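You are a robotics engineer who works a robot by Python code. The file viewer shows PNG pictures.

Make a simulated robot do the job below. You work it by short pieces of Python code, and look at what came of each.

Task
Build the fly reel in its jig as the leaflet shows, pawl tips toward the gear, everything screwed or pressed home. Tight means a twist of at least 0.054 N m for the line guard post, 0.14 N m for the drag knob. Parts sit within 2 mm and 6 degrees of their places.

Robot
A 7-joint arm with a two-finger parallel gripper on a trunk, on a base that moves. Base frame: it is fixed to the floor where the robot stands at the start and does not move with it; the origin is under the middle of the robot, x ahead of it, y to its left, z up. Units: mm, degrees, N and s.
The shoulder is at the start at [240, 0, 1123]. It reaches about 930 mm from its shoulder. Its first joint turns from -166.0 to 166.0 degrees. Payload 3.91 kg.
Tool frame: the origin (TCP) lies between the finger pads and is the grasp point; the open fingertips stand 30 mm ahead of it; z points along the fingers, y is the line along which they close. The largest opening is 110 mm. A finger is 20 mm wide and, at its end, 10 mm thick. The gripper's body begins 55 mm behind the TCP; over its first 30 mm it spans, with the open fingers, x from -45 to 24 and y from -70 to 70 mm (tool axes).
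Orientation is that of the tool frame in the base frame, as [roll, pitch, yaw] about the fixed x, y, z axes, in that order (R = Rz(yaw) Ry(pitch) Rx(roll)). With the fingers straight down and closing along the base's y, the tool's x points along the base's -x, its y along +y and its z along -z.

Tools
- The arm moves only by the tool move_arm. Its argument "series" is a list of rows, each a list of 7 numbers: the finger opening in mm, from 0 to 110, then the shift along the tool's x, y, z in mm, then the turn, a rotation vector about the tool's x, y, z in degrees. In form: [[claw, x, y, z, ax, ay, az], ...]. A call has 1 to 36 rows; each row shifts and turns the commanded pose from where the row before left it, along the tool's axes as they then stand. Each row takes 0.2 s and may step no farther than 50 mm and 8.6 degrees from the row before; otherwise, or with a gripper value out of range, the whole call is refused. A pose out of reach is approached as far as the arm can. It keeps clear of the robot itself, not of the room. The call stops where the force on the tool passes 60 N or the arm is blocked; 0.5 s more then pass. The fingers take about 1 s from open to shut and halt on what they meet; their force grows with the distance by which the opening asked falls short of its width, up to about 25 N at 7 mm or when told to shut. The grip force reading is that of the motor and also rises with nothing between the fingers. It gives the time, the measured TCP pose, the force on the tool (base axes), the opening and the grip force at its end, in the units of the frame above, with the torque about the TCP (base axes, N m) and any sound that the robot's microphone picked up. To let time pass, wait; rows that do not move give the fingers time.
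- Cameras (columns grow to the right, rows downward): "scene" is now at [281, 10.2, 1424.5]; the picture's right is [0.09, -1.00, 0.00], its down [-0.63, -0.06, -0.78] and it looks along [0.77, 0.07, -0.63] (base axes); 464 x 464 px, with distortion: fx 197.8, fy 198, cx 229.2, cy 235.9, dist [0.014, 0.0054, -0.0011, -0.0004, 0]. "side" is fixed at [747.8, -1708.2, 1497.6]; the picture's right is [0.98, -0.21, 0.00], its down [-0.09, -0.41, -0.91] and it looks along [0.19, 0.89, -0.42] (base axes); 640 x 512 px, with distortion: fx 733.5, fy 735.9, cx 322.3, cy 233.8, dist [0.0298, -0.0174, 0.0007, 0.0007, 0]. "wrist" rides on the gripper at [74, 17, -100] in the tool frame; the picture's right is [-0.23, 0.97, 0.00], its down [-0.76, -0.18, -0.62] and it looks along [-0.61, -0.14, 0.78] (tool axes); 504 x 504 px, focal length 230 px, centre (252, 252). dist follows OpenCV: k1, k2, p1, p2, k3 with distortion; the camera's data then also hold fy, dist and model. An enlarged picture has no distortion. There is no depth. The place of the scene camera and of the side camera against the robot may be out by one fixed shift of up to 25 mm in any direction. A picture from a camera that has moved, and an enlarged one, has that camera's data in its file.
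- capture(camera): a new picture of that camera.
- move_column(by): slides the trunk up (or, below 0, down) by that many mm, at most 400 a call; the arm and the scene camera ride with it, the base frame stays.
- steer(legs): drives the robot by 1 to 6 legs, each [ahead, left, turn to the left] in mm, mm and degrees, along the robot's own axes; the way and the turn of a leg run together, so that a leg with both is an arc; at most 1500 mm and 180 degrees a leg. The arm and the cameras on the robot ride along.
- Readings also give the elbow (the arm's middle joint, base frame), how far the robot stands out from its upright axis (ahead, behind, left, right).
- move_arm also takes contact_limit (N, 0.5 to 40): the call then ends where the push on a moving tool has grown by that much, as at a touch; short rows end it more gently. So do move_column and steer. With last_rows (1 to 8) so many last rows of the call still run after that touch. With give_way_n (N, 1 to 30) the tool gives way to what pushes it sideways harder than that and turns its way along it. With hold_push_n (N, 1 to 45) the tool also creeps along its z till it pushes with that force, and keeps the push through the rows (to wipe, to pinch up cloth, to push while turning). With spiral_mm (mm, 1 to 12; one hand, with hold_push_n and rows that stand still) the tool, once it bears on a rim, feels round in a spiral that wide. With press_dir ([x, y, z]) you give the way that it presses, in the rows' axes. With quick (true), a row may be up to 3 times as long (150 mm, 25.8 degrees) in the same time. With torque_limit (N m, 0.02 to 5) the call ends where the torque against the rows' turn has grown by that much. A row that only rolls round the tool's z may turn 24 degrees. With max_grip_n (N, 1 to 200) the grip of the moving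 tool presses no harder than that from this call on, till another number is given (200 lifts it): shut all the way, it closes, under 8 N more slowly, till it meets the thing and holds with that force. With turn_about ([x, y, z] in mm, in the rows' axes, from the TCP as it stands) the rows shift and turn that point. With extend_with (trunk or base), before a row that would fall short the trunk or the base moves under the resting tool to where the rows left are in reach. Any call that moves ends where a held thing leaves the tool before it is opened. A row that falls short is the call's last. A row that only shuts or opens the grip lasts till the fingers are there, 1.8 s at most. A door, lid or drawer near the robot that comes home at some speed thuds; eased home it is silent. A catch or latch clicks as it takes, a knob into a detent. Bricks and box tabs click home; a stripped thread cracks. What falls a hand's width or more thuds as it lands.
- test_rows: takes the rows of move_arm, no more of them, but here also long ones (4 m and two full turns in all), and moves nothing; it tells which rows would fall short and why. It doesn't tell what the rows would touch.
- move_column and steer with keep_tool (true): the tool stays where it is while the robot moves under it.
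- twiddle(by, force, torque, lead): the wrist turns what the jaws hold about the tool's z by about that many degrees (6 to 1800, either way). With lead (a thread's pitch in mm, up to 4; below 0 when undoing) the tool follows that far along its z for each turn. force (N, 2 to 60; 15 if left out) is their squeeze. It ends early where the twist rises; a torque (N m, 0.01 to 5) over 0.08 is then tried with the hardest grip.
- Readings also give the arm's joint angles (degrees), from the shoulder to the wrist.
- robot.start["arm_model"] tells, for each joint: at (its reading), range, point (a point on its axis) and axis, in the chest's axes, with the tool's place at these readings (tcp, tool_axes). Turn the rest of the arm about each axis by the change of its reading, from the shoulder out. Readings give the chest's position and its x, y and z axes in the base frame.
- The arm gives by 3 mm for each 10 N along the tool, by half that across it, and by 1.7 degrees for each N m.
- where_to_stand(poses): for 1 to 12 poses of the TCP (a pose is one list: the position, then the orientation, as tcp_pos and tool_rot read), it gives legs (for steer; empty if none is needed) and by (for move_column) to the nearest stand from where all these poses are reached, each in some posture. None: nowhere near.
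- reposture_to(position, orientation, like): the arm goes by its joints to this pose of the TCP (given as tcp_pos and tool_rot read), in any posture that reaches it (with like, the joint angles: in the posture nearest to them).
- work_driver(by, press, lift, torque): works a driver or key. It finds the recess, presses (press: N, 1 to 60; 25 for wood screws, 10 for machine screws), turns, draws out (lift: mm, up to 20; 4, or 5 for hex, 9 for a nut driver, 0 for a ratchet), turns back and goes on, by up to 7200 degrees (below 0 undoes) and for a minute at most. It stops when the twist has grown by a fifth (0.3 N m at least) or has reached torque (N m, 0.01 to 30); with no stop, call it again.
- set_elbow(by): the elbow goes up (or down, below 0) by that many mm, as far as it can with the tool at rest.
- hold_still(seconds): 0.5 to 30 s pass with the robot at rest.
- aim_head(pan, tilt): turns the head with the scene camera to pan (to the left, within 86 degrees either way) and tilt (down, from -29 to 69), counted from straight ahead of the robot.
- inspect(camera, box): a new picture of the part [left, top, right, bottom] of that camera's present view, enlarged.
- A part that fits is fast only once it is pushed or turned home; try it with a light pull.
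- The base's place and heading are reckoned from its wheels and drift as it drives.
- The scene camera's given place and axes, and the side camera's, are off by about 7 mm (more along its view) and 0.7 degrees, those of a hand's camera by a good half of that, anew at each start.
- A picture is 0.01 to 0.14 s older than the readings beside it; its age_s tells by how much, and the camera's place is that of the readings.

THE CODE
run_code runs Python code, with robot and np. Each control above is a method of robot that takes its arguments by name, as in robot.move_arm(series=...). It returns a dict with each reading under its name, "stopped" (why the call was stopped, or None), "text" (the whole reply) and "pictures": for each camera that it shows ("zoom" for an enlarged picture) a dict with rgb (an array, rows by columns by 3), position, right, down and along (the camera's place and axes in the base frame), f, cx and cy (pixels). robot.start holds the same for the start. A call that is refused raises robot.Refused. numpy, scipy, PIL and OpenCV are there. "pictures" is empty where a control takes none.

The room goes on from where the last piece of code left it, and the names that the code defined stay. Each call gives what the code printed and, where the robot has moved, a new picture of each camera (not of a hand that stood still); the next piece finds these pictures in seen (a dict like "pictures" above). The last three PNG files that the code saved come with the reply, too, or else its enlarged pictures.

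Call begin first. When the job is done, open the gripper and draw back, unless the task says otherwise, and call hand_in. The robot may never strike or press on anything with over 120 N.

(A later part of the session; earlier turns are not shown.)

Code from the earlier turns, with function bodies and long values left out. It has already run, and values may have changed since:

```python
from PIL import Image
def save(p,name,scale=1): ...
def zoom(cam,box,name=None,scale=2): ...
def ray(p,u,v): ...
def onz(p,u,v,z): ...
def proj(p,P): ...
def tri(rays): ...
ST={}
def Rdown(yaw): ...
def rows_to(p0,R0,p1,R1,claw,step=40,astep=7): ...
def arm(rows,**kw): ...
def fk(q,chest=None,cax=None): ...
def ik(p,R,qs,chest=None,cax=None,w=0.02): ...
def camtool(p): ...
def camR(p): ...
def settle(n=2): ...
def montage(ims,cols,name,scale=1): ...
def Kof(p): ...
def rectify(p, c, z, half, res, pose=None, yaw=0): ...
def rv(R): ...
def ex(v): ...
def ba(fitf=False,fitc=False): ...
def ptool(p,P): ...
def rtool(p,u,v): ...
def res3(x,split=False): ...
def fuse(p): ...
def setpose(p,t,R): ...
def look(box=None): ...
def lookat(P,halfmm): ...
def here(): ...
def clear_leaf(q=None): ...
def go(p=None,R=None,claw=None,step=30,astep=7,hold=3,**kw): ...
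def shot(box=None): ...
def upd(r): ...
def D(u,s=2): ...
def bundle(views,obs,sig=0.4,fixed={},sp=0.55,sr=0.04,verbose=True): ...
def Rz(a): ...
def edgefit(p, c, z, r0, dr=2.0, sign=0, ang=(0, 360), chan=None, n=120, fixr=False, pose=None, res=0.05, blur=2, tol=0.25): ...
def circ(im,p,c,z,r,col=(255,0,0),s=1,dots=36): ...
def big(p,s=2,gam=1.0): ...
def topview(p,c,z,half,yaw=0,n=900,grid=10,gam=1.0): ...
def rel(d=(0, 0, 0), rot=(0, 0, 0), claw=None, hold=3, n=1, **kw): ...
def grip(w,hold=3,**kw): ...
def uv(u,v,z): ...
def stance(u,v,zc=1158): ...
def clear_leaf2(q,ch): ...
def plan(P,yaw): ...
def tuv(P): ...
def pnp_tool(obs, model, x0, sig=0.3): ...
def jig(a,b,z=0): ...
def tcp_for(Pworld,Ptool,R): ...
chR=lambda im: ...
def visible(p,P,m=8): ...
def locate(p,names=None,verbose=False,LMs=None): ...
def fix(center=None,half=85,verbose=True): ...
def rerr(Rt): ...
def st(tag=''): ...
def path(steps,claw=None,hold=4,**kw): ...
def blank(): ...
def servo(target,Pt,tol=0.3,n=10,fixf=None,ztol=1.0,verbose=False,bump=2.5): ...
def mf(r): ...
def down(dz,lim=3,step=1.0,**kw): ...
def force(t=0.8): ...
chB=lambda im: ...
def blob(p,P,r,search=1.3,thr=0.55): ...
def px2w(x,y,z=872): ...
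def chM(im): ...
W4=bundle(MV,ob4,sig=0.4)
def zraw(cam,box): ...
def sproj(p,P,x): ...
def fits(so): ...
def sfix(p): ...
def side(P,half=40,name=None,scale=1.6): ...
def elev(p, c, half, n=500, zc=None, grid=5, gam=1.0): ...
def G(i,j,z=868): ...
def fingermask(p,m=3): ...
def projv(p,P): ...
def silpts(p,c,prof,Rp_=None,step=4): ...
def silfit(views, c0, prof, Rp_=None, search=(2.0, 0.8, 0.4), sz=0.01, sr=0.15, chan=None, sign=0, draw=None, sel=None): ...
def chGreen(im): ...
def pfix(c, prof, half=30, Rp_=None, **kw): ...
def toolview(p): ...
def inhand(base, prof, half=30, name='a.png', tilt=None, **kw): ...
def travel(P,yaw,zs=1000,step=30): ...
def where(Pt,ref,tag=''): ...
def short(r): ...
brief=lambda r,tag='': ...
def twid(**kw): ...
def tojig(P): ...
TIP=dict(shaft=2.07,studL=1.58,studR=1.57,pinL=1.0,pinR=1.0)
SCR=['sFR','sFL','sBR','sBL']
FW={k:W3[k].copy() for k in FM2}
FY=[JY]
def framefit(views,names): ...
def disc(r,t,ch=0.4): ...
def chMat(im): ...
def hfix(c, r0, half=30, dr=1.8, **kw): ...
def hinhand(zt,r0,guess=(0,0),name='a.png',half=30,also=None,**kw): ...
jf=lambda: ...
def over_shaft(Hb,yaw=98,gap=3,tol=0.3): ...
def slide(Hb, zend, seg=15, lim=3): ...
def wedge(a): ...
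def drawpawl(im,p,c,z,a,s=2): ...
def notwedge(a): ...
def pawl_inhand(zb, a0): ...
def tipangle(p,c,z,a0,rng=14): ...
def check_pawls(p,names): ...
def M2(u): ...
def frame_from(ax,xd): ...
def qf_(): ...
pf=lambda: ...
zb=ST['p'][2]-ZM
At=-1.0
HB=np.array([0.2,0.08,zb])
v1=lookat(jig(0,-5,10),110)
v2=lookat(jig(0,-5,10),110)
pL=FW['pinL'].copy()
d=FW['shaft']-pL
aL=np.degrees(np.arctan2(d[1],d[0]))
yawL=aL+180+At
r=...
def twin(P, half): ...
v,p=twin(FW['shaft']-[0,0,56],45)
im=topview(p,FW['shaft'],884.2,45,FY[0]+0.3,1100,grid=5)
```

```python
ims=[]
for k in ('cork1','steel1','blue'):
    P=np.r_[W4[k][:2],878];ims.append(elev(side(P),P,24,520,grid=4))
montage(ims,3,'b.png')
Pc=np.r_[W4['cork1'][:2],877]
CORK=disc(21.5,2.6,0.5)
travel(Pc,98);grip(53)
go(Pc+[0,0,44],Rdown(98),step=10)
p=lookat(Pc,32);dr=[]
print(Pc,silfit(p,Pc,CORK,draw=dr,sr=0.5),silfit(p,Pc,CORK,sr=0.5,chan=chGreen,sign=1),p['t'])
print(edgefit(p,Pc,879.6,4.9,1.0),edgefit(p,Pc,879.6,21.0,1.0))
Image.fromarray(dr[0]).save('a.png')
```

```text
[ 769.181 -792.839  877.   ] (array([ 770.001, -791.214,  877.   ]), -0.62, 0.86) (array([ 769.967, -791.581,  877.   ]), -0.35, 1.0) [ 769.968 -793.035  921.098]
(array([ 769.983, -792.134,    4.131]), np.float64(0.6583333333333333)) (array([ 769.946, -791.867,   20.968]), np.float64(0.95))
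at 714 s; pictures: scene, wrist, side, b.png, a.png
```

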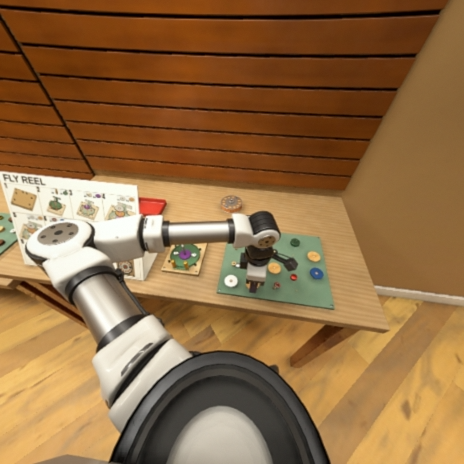

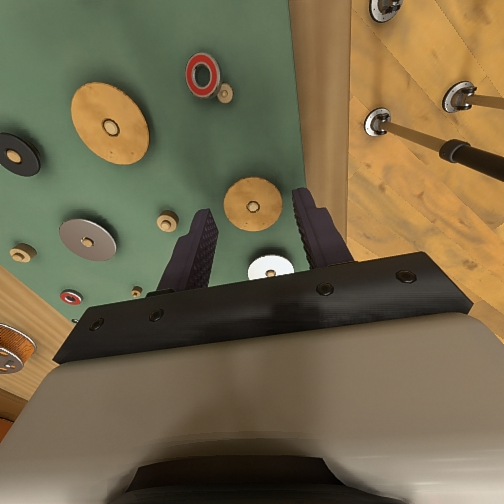

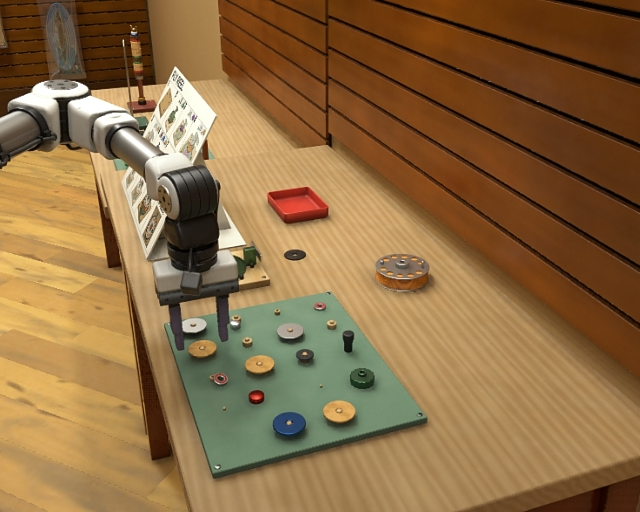

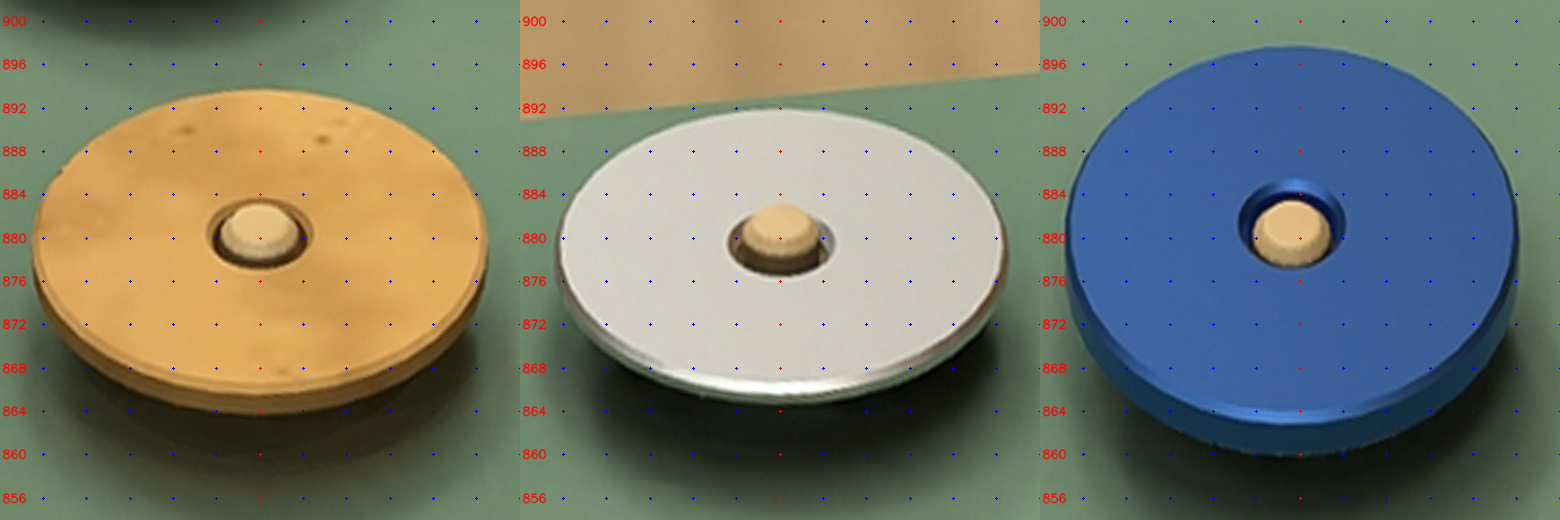

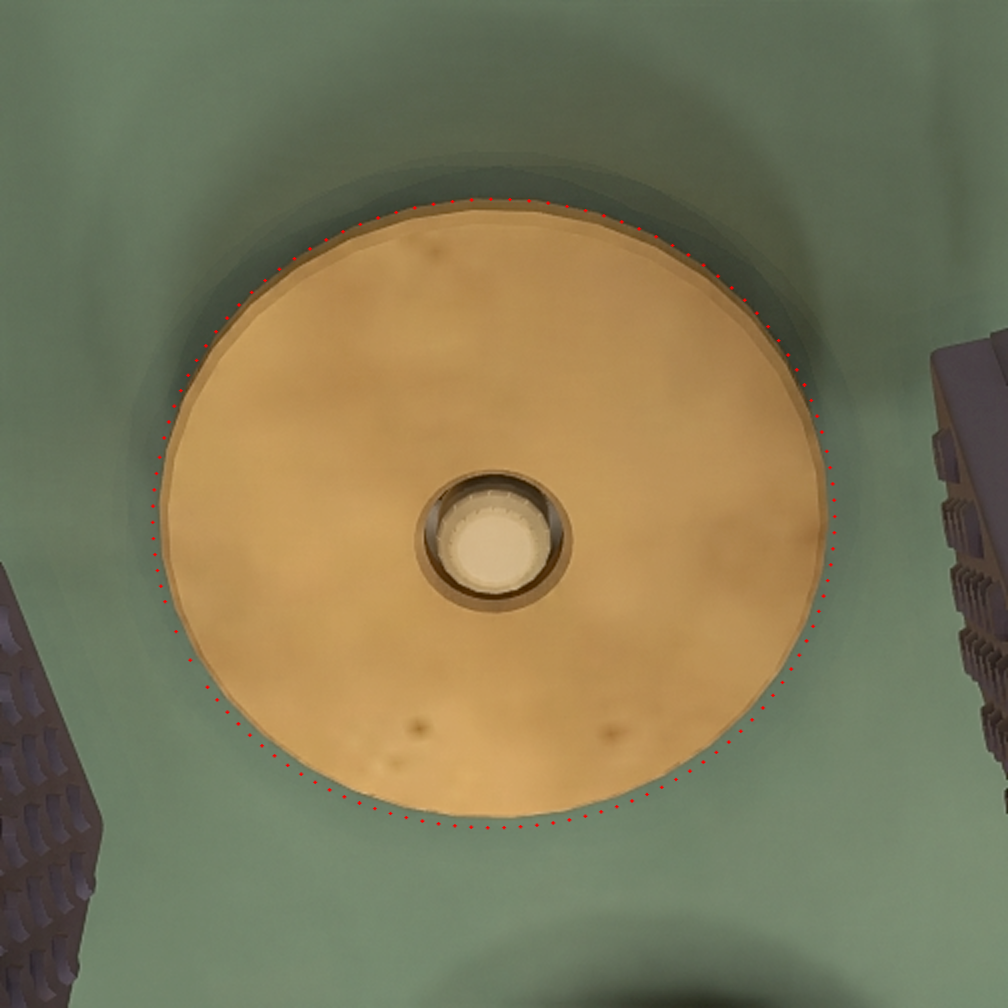

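```python
ZS=877.3
def pick_round(c,prof,tips,yaw=98,force=10,chan=chGreen,sign=1,margin=10,half=None):
    c=np.array(c,float);r_=max(a for a,b in prof);h=max(b for a,b in prof);half=half or max(20,r_*1.5)
    travel(c,yaw);grip(2*r_+margin)
    go(c+[0,0,h+42],Rdown(yaw),step=10)
    p=lookat(c,half);cc,sw,qf=silfit(p,c,prof,chan=chan,sign=sign,search=(3.0,1.0,0.4));print('found',(cc-c).round(2),sw,qf);assert qf>0.5
    c=cc;pf=lambda:pfix(c,prof,half,chan=chan,sign=sign)
    servo(c+[0,0,h+38],[0,0,0],tol=1.0,ztol=3,fixf=pf)
    r=go(c+[0,0,tips+31.5],Rdown(yaw),step=3,contact_limit=2);assert not r['stopped']
    p=servo(c+[0,0,tips+30],[0,0,0],tol=0.45,ztol=0.6,fixf=pf);assert p['res'][1]>0.5
    grip(2*r_+4);grip(0,max_grip_n=5);r=grip(0,max_grip_n=force);brief(r)
    assert abs(r['gripper_width']-2*r_)<2
    zb=p['t'][2]-c[2]
    path([(0,0,2)]*4+[(0,0,5)]*5)
    Hb=inhand([0,0,zb],prof,half,name='a.png',chan=chan,sign=sign)
    return Hb
def put_on_shaft(Hb,zseat,width,touch=False):
    over_shaft(Hb)
    zend=zseat+max(0,30-Hb[2])+1.0
    ok=slide(Hb,zend+(2 if touch else 0))
    return ok
def release(width,names=('shaft','pinL','pinR')):
    brief(grip(width));path([(0,0,3)]*3+[(0,0,8)]*int(np.ceil((988-ST['p'][2]-9)/8)))
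    v=lookat(jig(0,-5,10),110)
    try: framefit([v],list(names))
    except Exception as e: print('no frame fit',e)
    return v
def stack_pic(name='b.png',zc=893,half=30):
    P=np.r_[FW['shaft'][:2],zc];Image.fromarray(elev(side(P),P,half,900,grid=5)).save(name)
CORK=disc(21,3,0.6);STEEL=disc(21,2,0.5);BLUE=disc(21,4,0.6)
HB=pick_round(np.r_[W4['cork1'][:2],ZS],CORK,-1.0)
side(ST['p']-[0,0,25],name='c.png')
ok=put_on_shaft(HB,882.3,50);print(ok);stack_pic()
```

```text
found [ 0.05 -0.01  0.  ] 0.12 1.0
servo 1 err [ 0.41  0.38 -0.3 ] rot [-180.      0.12  -82.1 ] (-0.0, 1.0)
servo 2 err [-0.03  0.03  0.13] rot [-179.96    0.15  -82.08] (0.05, 1.0)
t 728.4 p [769.2, -793.4, 906.5] rot [-179.8, -0.2, -82.0] F [0.5, 0.5, 0.1] T [0.03, 0.0, 0.0] w 40.3 g 9.3 ['mean force: [-0.28, -0.02, 0.13]']
in hand [ 0.33  0.08 28.87] 0.07 0.94
servo 3 err [0.18 0.12 0.2 ] rot [180.     0.02 -82.04] {'sFR': 0.02, 'sFL': 0.02, 'sBR': 0.02}
  z 943.6 off [-0.18 -0.13] F [0.2 0.1 0.1] 3
  z 928.9 off [-0.55 -0.13] F [-0.2  0.2 -0.1] 3
  z 913.5 off [0.25 0.4 ] F [ 0.2 -0.1  0.1] 3
  z 898.8 off [-0.49 -0.17] F [-0.3  0.2  0. ] 2
  z 884.3 off [ 0.24 -0.41] F [0.4 0.1 0.9] 2
True
at 755 s; pictures: scene, wrist, side, a.png, c.png, b.png
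```

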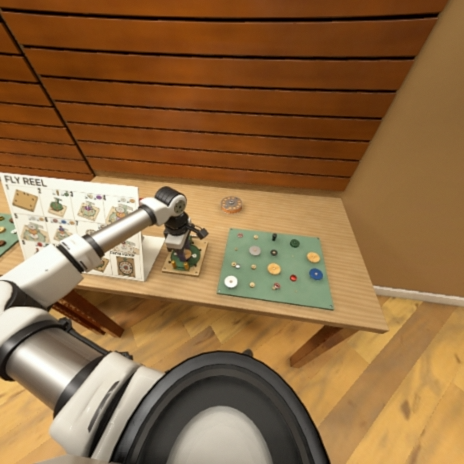

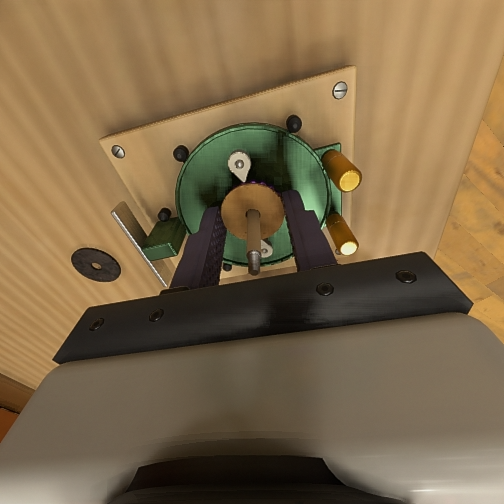

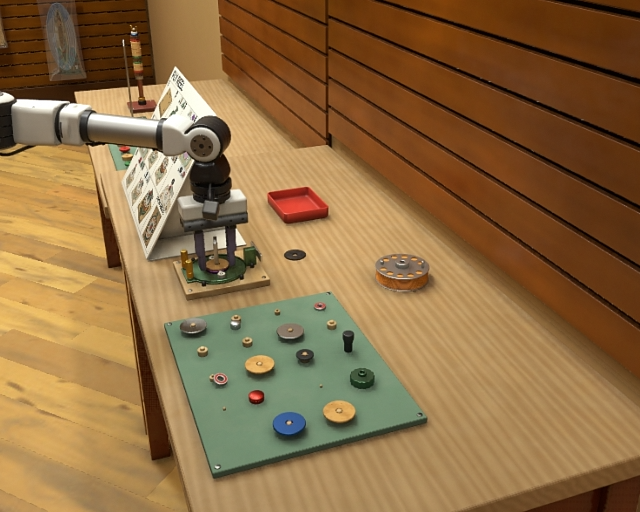

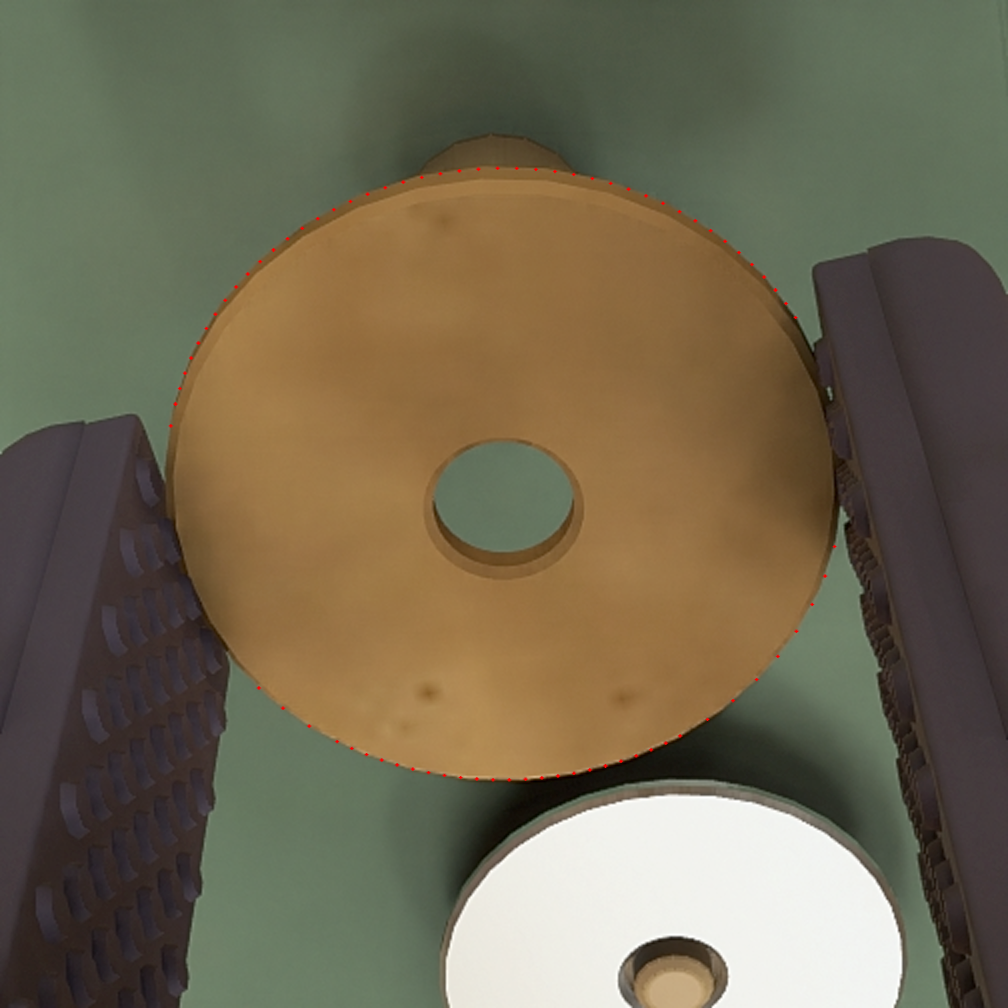

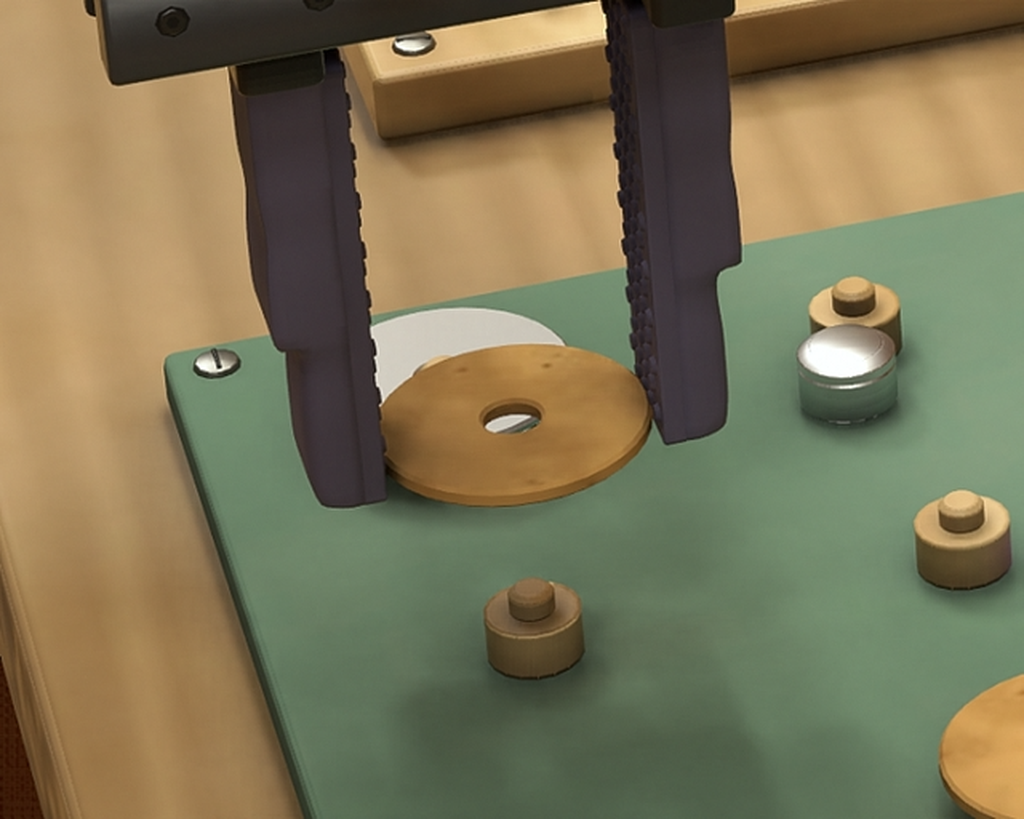

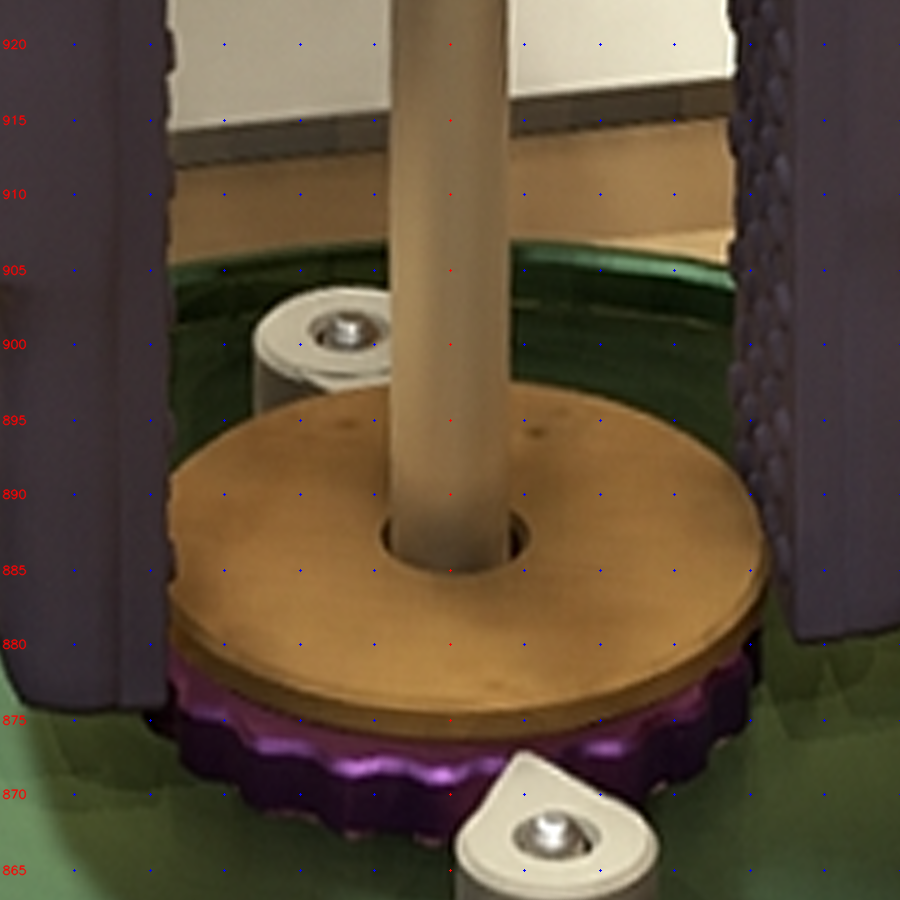

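```python
v=release(50);stack_pic('c.png')
HB=pick_round(np.r_[W4['steel1'][:2],ZS],STEEL,-1.2,sign=0,chan=None)
side(ST['p']-[0,0,25],name='b.png')
```

```text
t 756.7 p [811.6, -542.7, 913.9] rot [179.9, 0.0, -82.0] F [-0.3, -0.2, -0.8] T [-0.03, 0.0, -0.02] w 50.0 g 0.1 ['mean force: [-0.06, -0.03, 0.05]']
frame [ 811.592 -543.123    8.891] moved [-0.12 -0.28  0.  ] ['shaft', 'pinL', 'pinR'] rms 0.18600000000000003
found [ 0.38  0.22 -0.  ] -0.72 0.95
servo 0 err [-0.07 -0.14 -2.57] rot [-179.99    0.23  -82.02] (-0.73, 0.97)
servo 2 err [-0.03  0.33 -0.29] rot [-179.9    -0.32  -82.  ] (-0.55, 0.98)
t 775.8 p [760.1, -725.2, 906.2] rot [-179.9, -0.3, -82.0] F [0.5, 0.0, -0.5] T [-0.02, 0.0, 0.0] w 40.7 g 9.6 ['mean force: [-0.02, 0.15, 0.15]']
in hand [-0.48 -0.13 29.09] -0.54 0.97
at 779 s; pictures: scene, wrist, side, c.png, a.png, b.png
```

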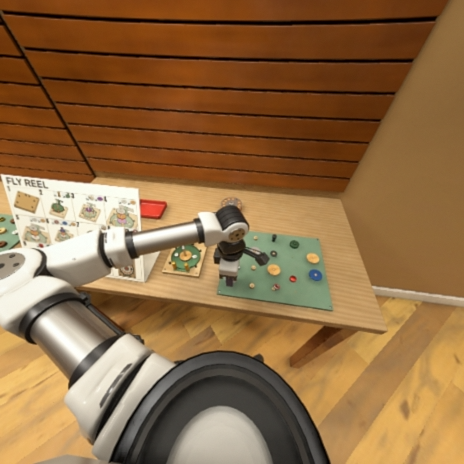

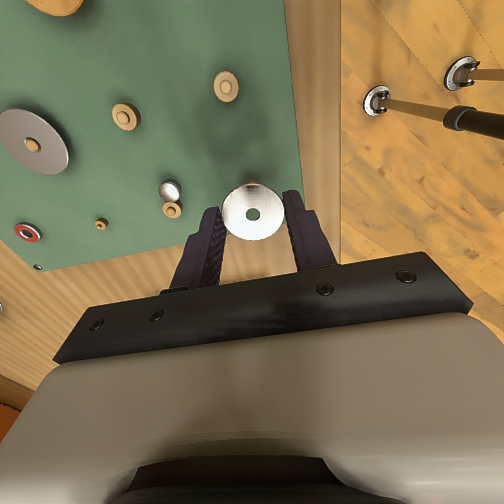

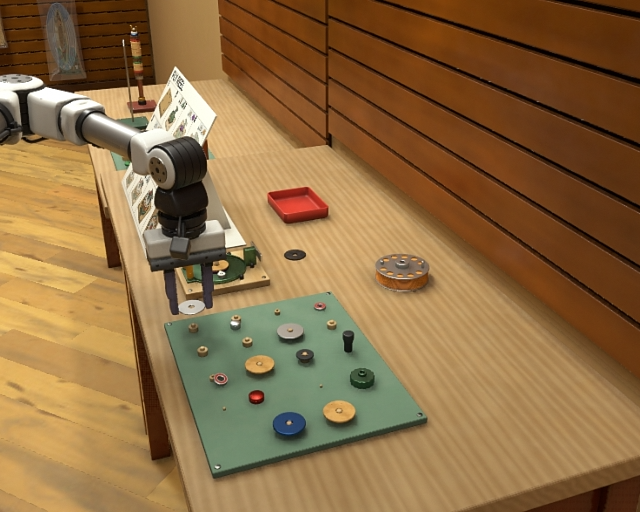

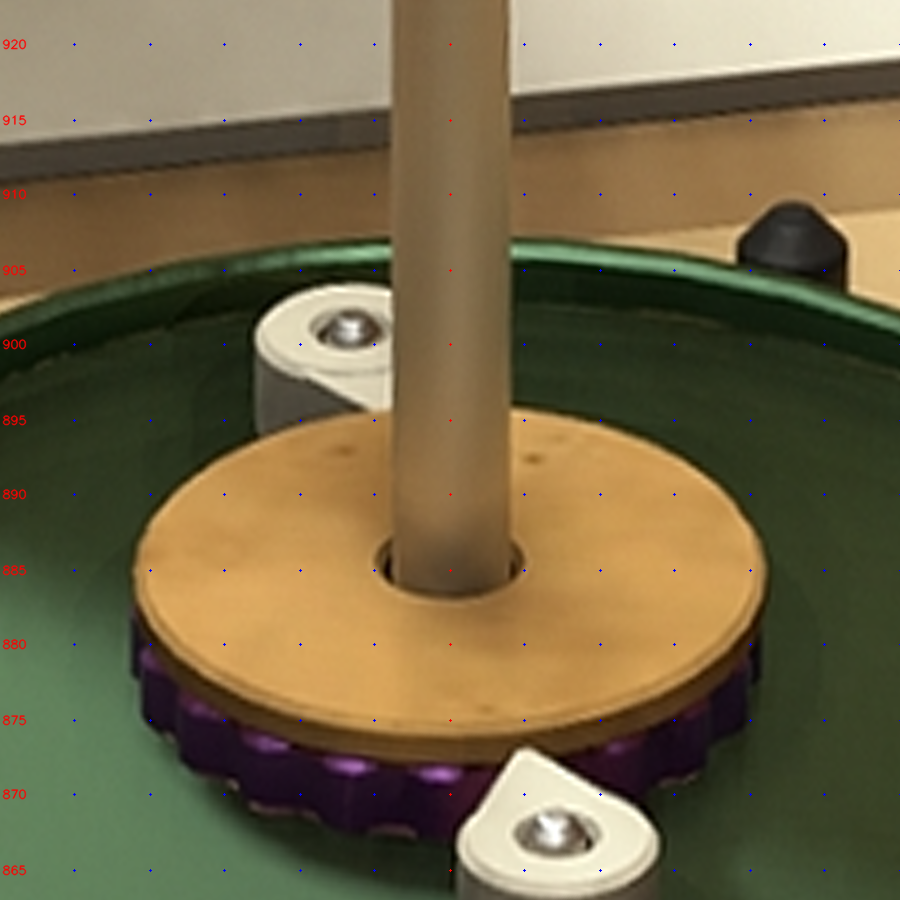

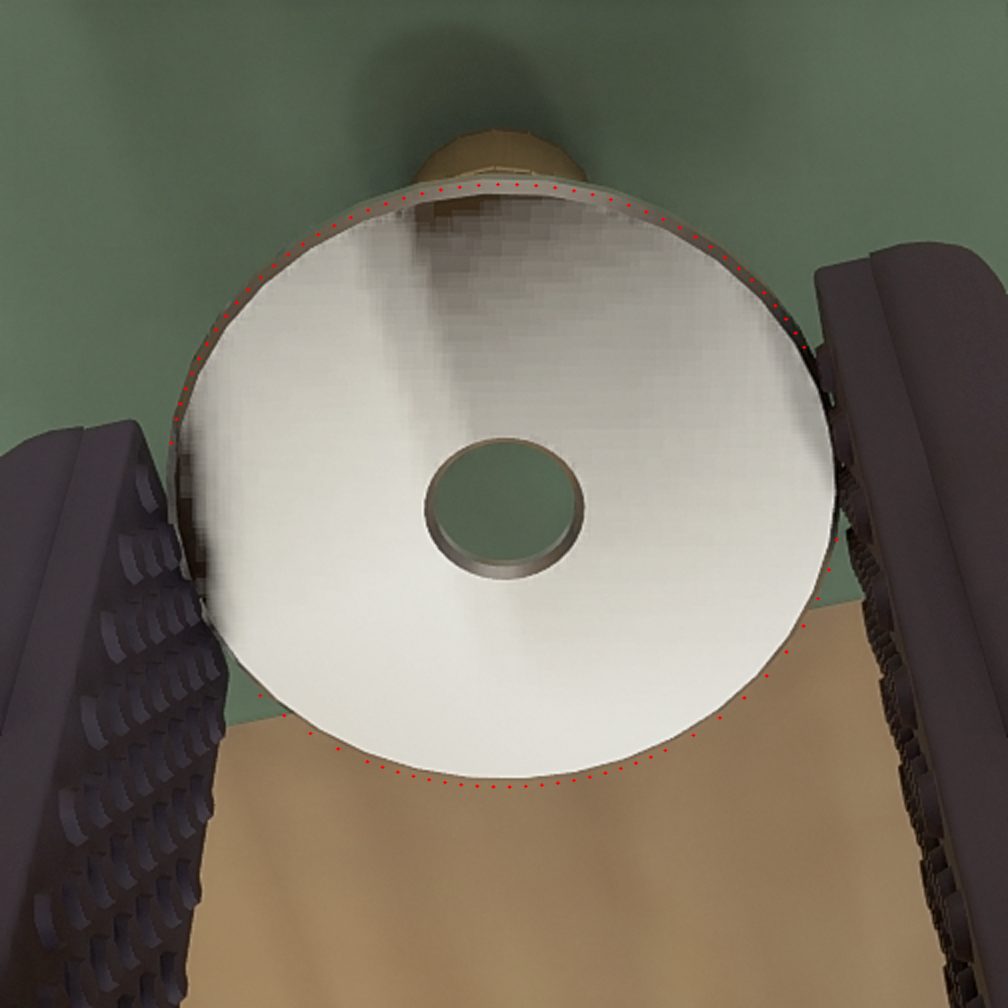

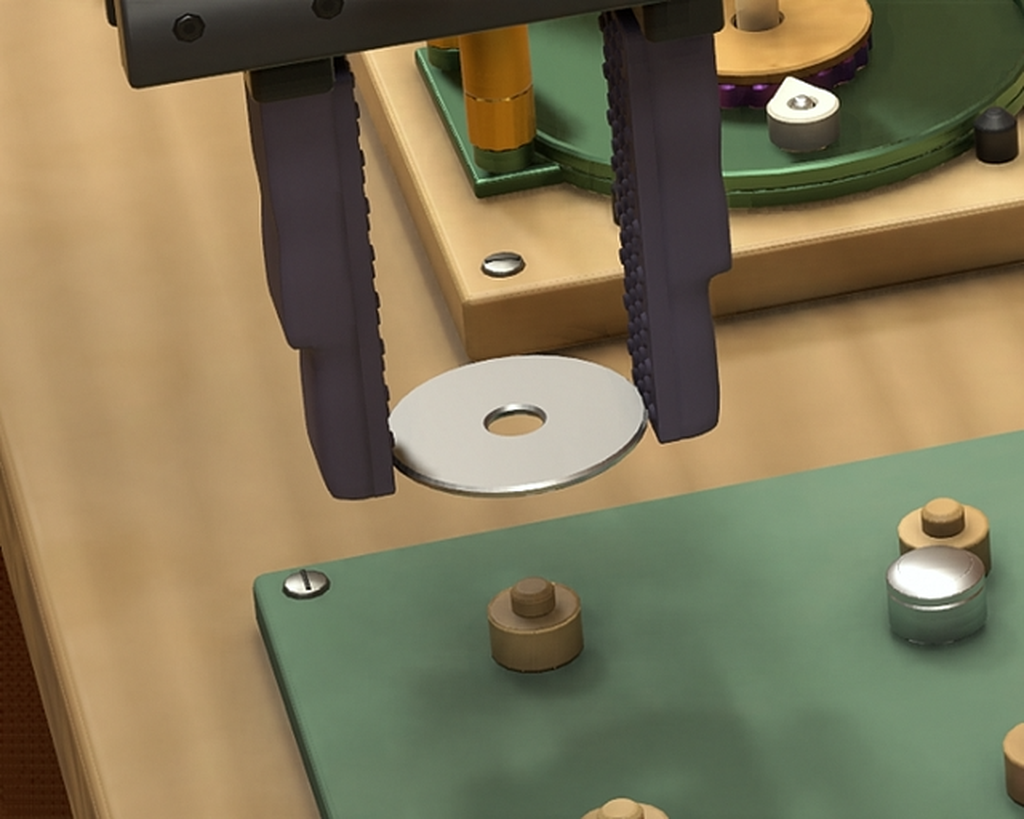

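```python
def shaftfit(v):
    locate(v,SCR);(x,qf),g=blob(v,FW['shaft'],2.07)
    if not(qf>0.85 and abs(x[2]-2.07)<0.25):
        x,qf=edgefit(v,FW['shaft'],FW['shaft'][2],2.07,0.8,n=36)
    ok=qf>0.85 and abs(x[2]-2.07)<0.25 and len(v['res'])>=2
    print('shaft moved',(x[:2]-FW['shaft'][:2]).round(2),round(x[2],2),round(qf,2),len(v['res']),ok)
    if ok:
        d=x[:2]-FW['shaft'][:2]
        for k in FW: FW[k][:2]+=d
    return ok
shaftfit(v)
def release(width):
    brief(grip(width));path([(0,0,3)]*3+[(0,0,8)]*int(np.ceil((988-ST['p'][2]-9)/8)))
    v=lookat(jig(0,-5,10),110);shaftfit(v);return v
HT=hinhand(HB[2]-2,4.95,also=20.45);HB=HT+[0,0,2]
ok=put_on_shaft(HB,885.3,50);print(ok);stack_pic('c.png')
if ok: v=release(50);stack_pic()
```

```text
shaft moved [0.04 0.  ] 2.05 1.0 3 True
in hand [0.12 0.03 4.99] 1.0
servo 9 err [ 0.03 -0.25  0.26] rot [179.83   0.03 -82.02] {'sFR': 0.02, 'sFL': 0.06, 'sBR': 0.02}
  z 943.5 off [0.01 0.25] F [-0.2 -0.2  0.1] 3
  z 928.4 off [ 0.86 -0.54] F [ 0.3  0.1 -0.2] 3
  z 913.8 off [-0.47  0.69] F [-0.1 -0.3  0. ] 2
  z 899.0 off [-0.14 -0.34] F [-0.1  0.2  0.1] 2
STOPPED stopped in row 14: the force on the tool changed by as much as was asked; the commanded pose now lies on the row's line, as far along as the tool got
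  stop at z 887.0 off [-0.04  0.64] [0.9, -0.3, 0.5]
False
at 809 s; pictures: scene, wrist, side, a.png, c.png
```

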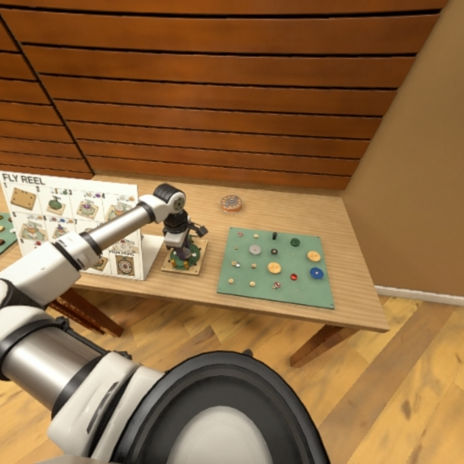

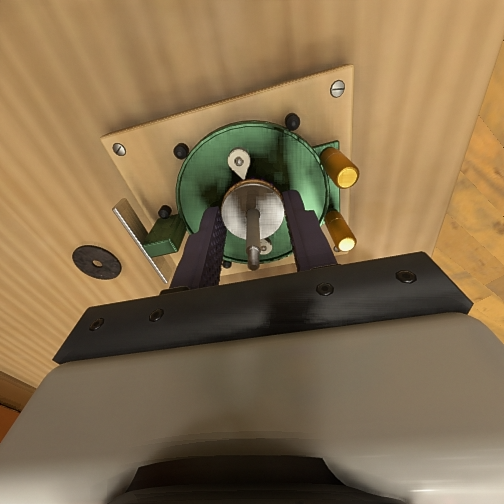

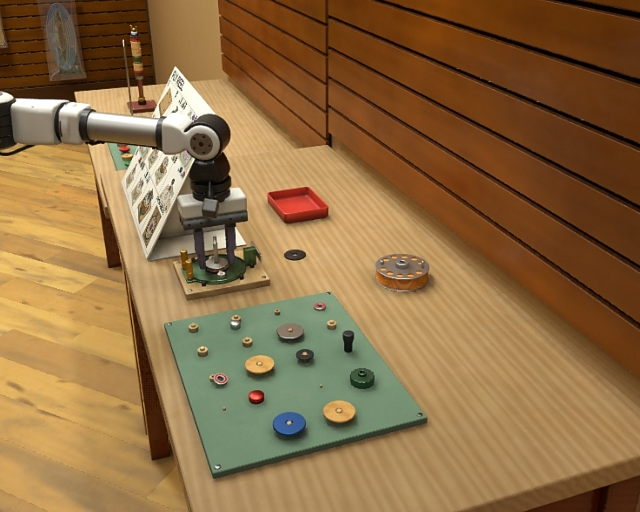

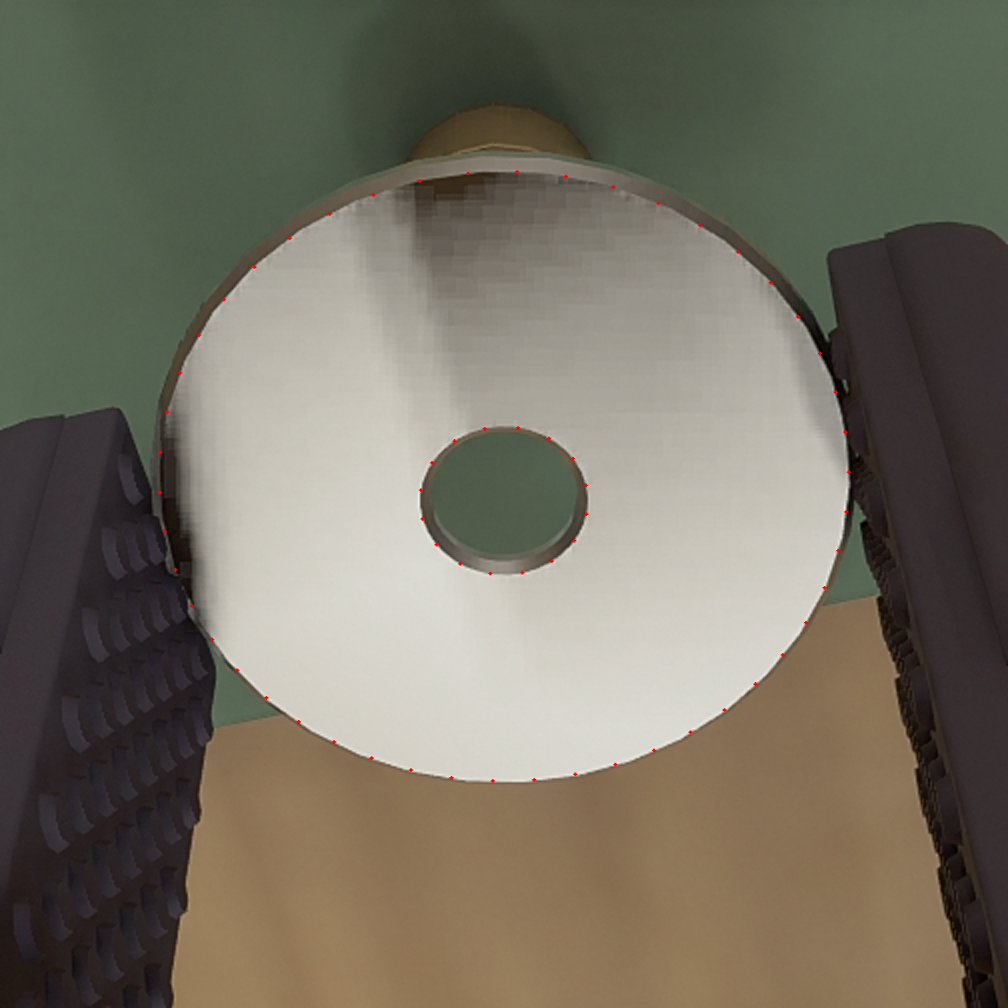

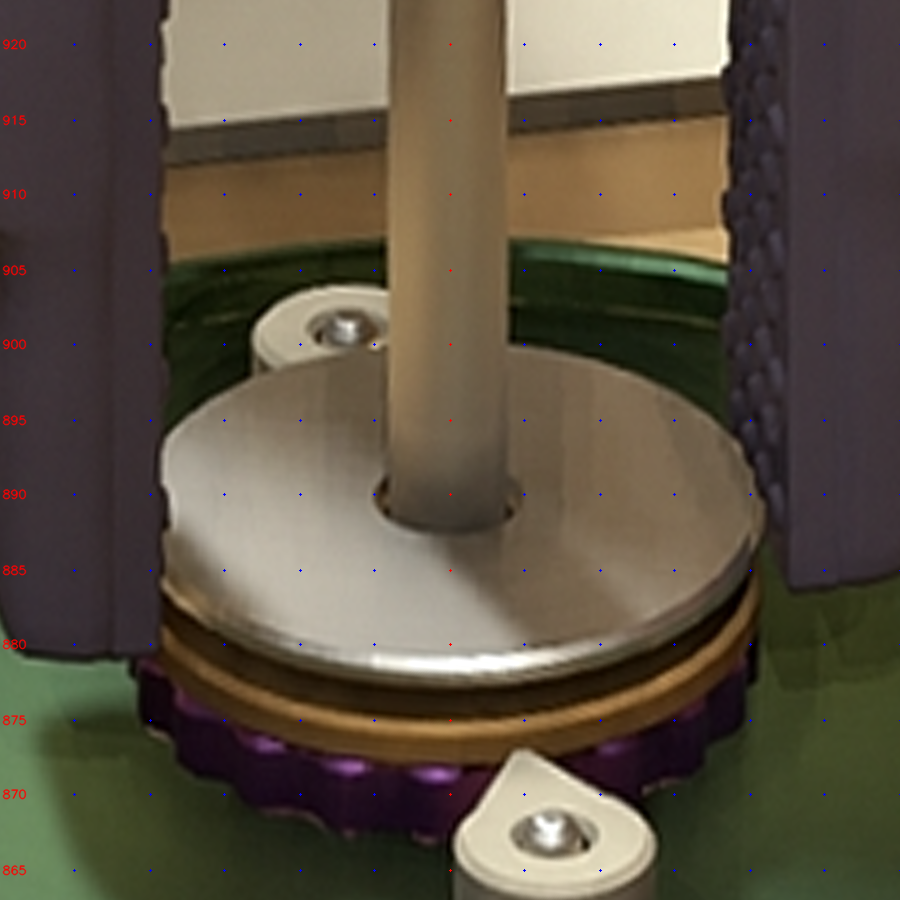

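```python
v=release(50);stack_pic('c.png')
def put_on_shaft(Hb,zseat):
    over_shaft(Hb)
    zend=zseat+max(0,30.8-Hb[2])+1.0
    ok=slide(Hb,zend)
    e=where(Hb,FW['shaft']);return FW['shaft'][2]+e[2]-zseat
HB=pick_round(np.r_[W4['cork2'][:2],ZS],CORK,-0.6)
gap=put_on_shaft(HB,887.3);print('gap',gap)
if gap<4: v=release(50)
stack_pic()
```

```text
t 810.3 p [812.7, -541.1, 916.6] rot [179.8, 0.0, -82.0] F [-0.5, 0.9, 0.8] T [0.04, 0.01, -0.02] w 49.6 g 0.0 ['mean force: [-0.24, 0.14, -0.03]']
shaft moved [-0.09 -0.05] 2.04 1.0 3 True
found [-0.06  1.16  0.  ] 0.15 1.0
servo 1 err [-0.31 -0.47  0.03] rot [-179.67    0.16  -82.01] (0.05, 1.0)
servo 6 err [-0.08  0.22  0.48] rot [179.91   0.01 -82.08] (-0.01, 1.0)
t 834.3 p [846.5, -850.6, 906.4] rot [179.9, 0.0, -82.1] F [-0.3, 0.5, 0.8] T [-0.01, -0.01, -0.01] w 40.6 g 9.4 ['mean force: [0.07, -0.2, -0.46]']
in hand [-0.29  0.08 28.92] -0.04 0.96
servo 4 err [-0.08 -0.26  0.07] rot [179.9   -0.   -82.09] {'sFR': 0.06, 'sFL': 0.07, 'sBR': 0.04}
  z 943.8 off [0.04 0.24] F [0.1 0.1 0.1] 3
  z 928.2 off [ 0.67 -0.3 ] F [-0.  -0.2  0.1] 3
STOPPED stopped in row 4: the force on the tool changed by as much as was asked; the commanded pose now lies on the row's line, as far along as the tool got
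  stop at z 927.8 off [ 0.32 -0.28] [-0.1, 0.7, -0.2]
 part-ref [  0.32  -0.28 -13.04] rot [179.9   0.  -82.1] 3
gap 40.507837186106826
at 852 s; pictures: scene, wrist, side, c.png, a.png, b.png
```

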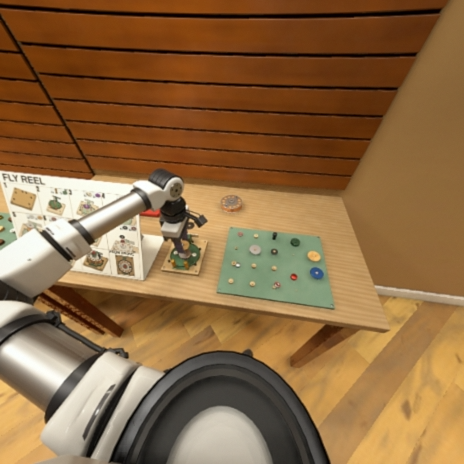

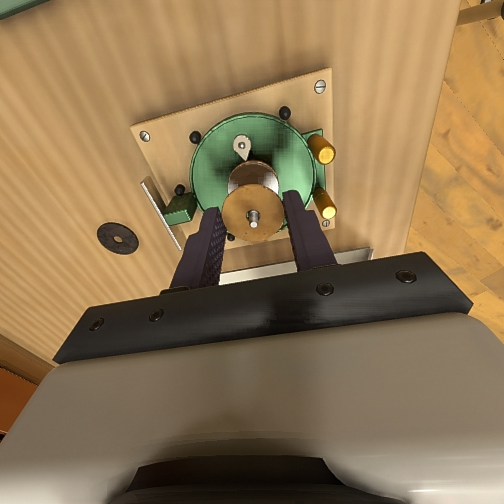

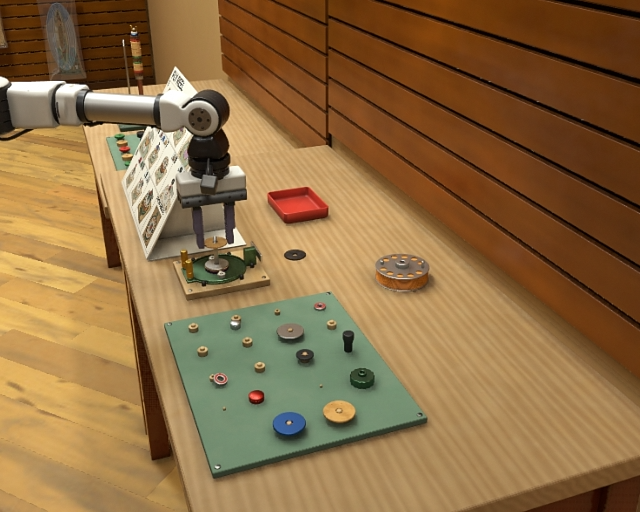

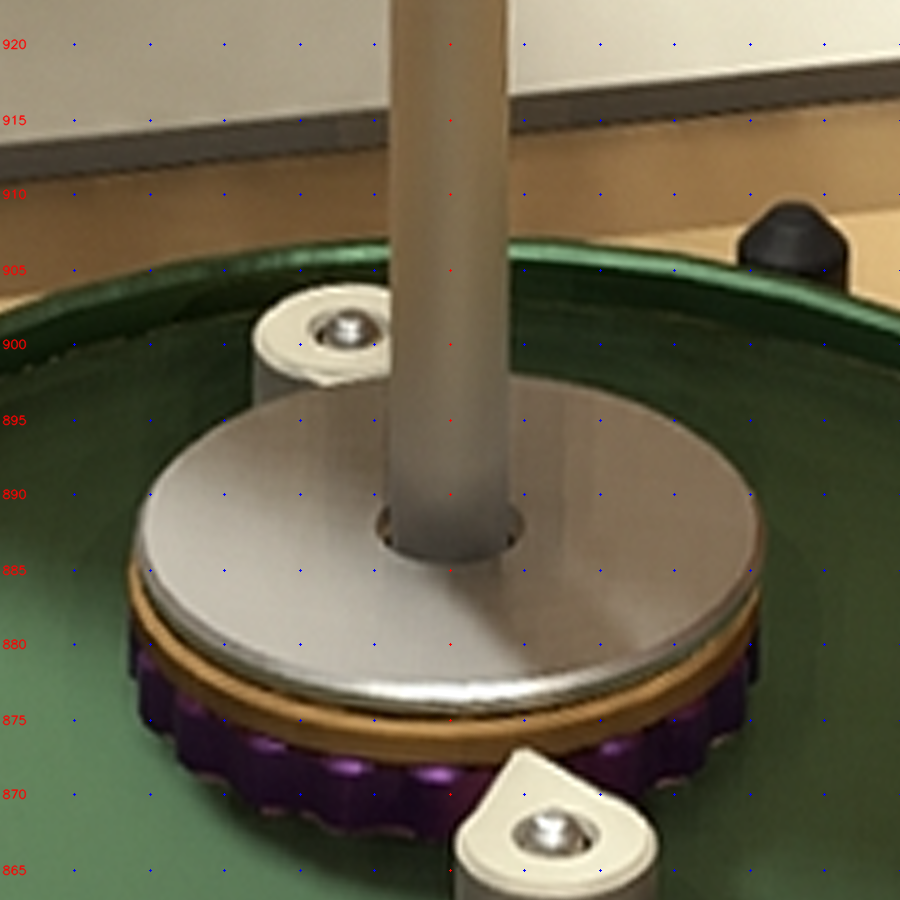

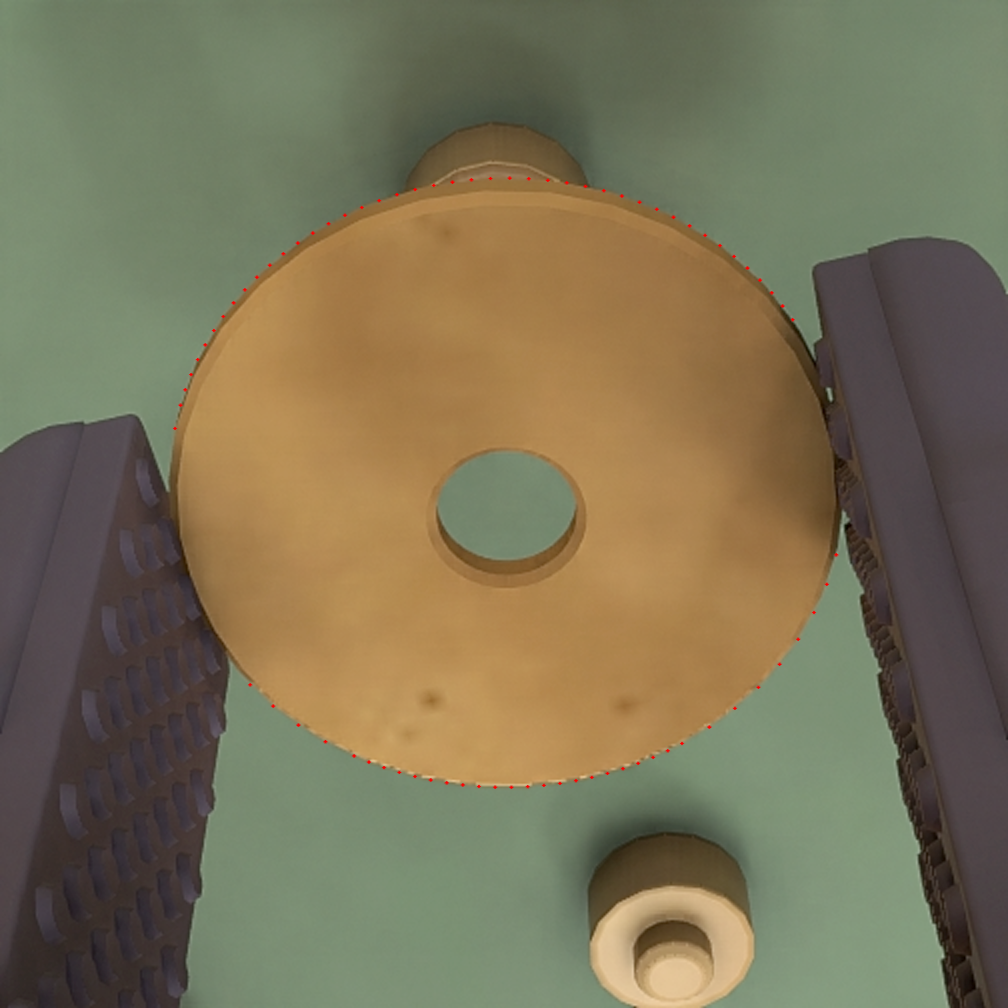

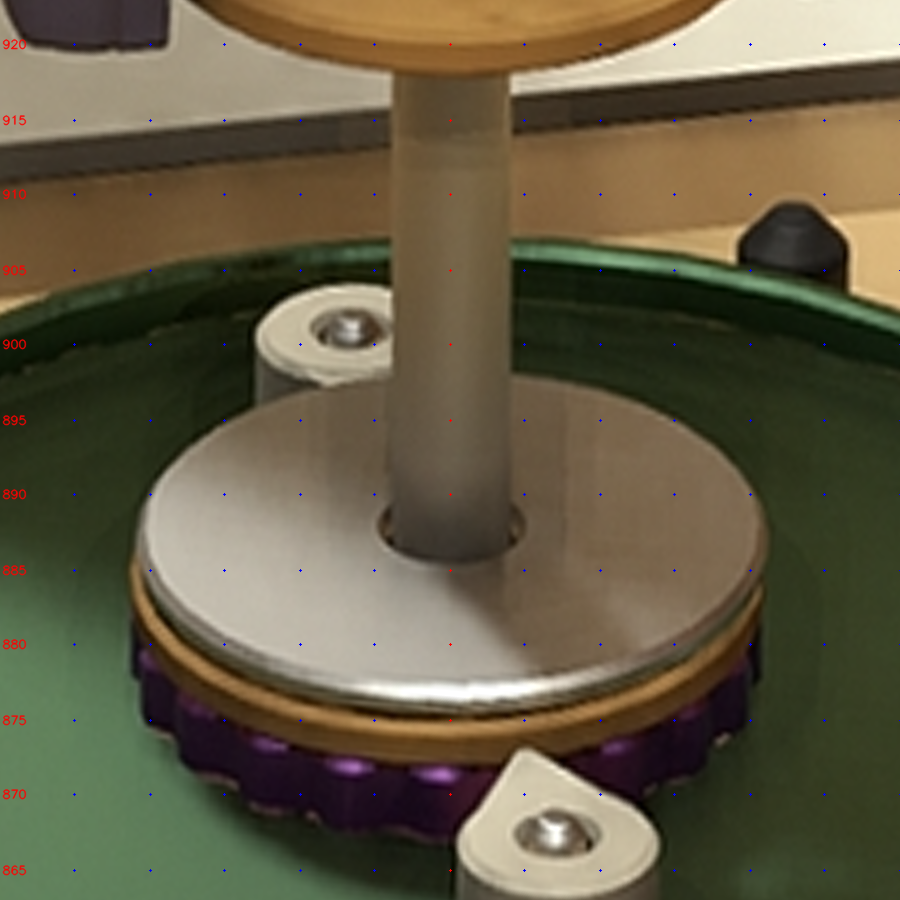

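```python
import inspect as _i
path([(0,0,1.5)])
p=servo(np.r_[FW['shaft'][:2],930.5],HB,tol=0.2,fixf=jf,bump=1.5,n=6)
ok=slide(HB,887.3+max(0,30.8-HB[2])+1.0);print(ok)
```

```text
servo 6 err [ 0.45 -0.17  0.64] rot [179.88   0.02 -82.06] {'sFR': 0.02, 'sFL': 0.02, 'sBR': 0.02}
  z 929.9 off [-0.45  0.18] F [-0.  -0.3 -0.3] 3
  z 915.0 off [-0.73 -0.05] F [ 0.6 -0.2  0.4] 3
  z 900.0 off [ 0.23 -0.21] F [-0.3 -0.  -0.3] 2
  z 890.1 off [0.38 0.72] F [-0.3  0.3  0.1] 2
True
at 870 s; pictures: scene, wrist, side, 1227_zoom.png, 1230_zoom.png, 1233_zoom.png
```

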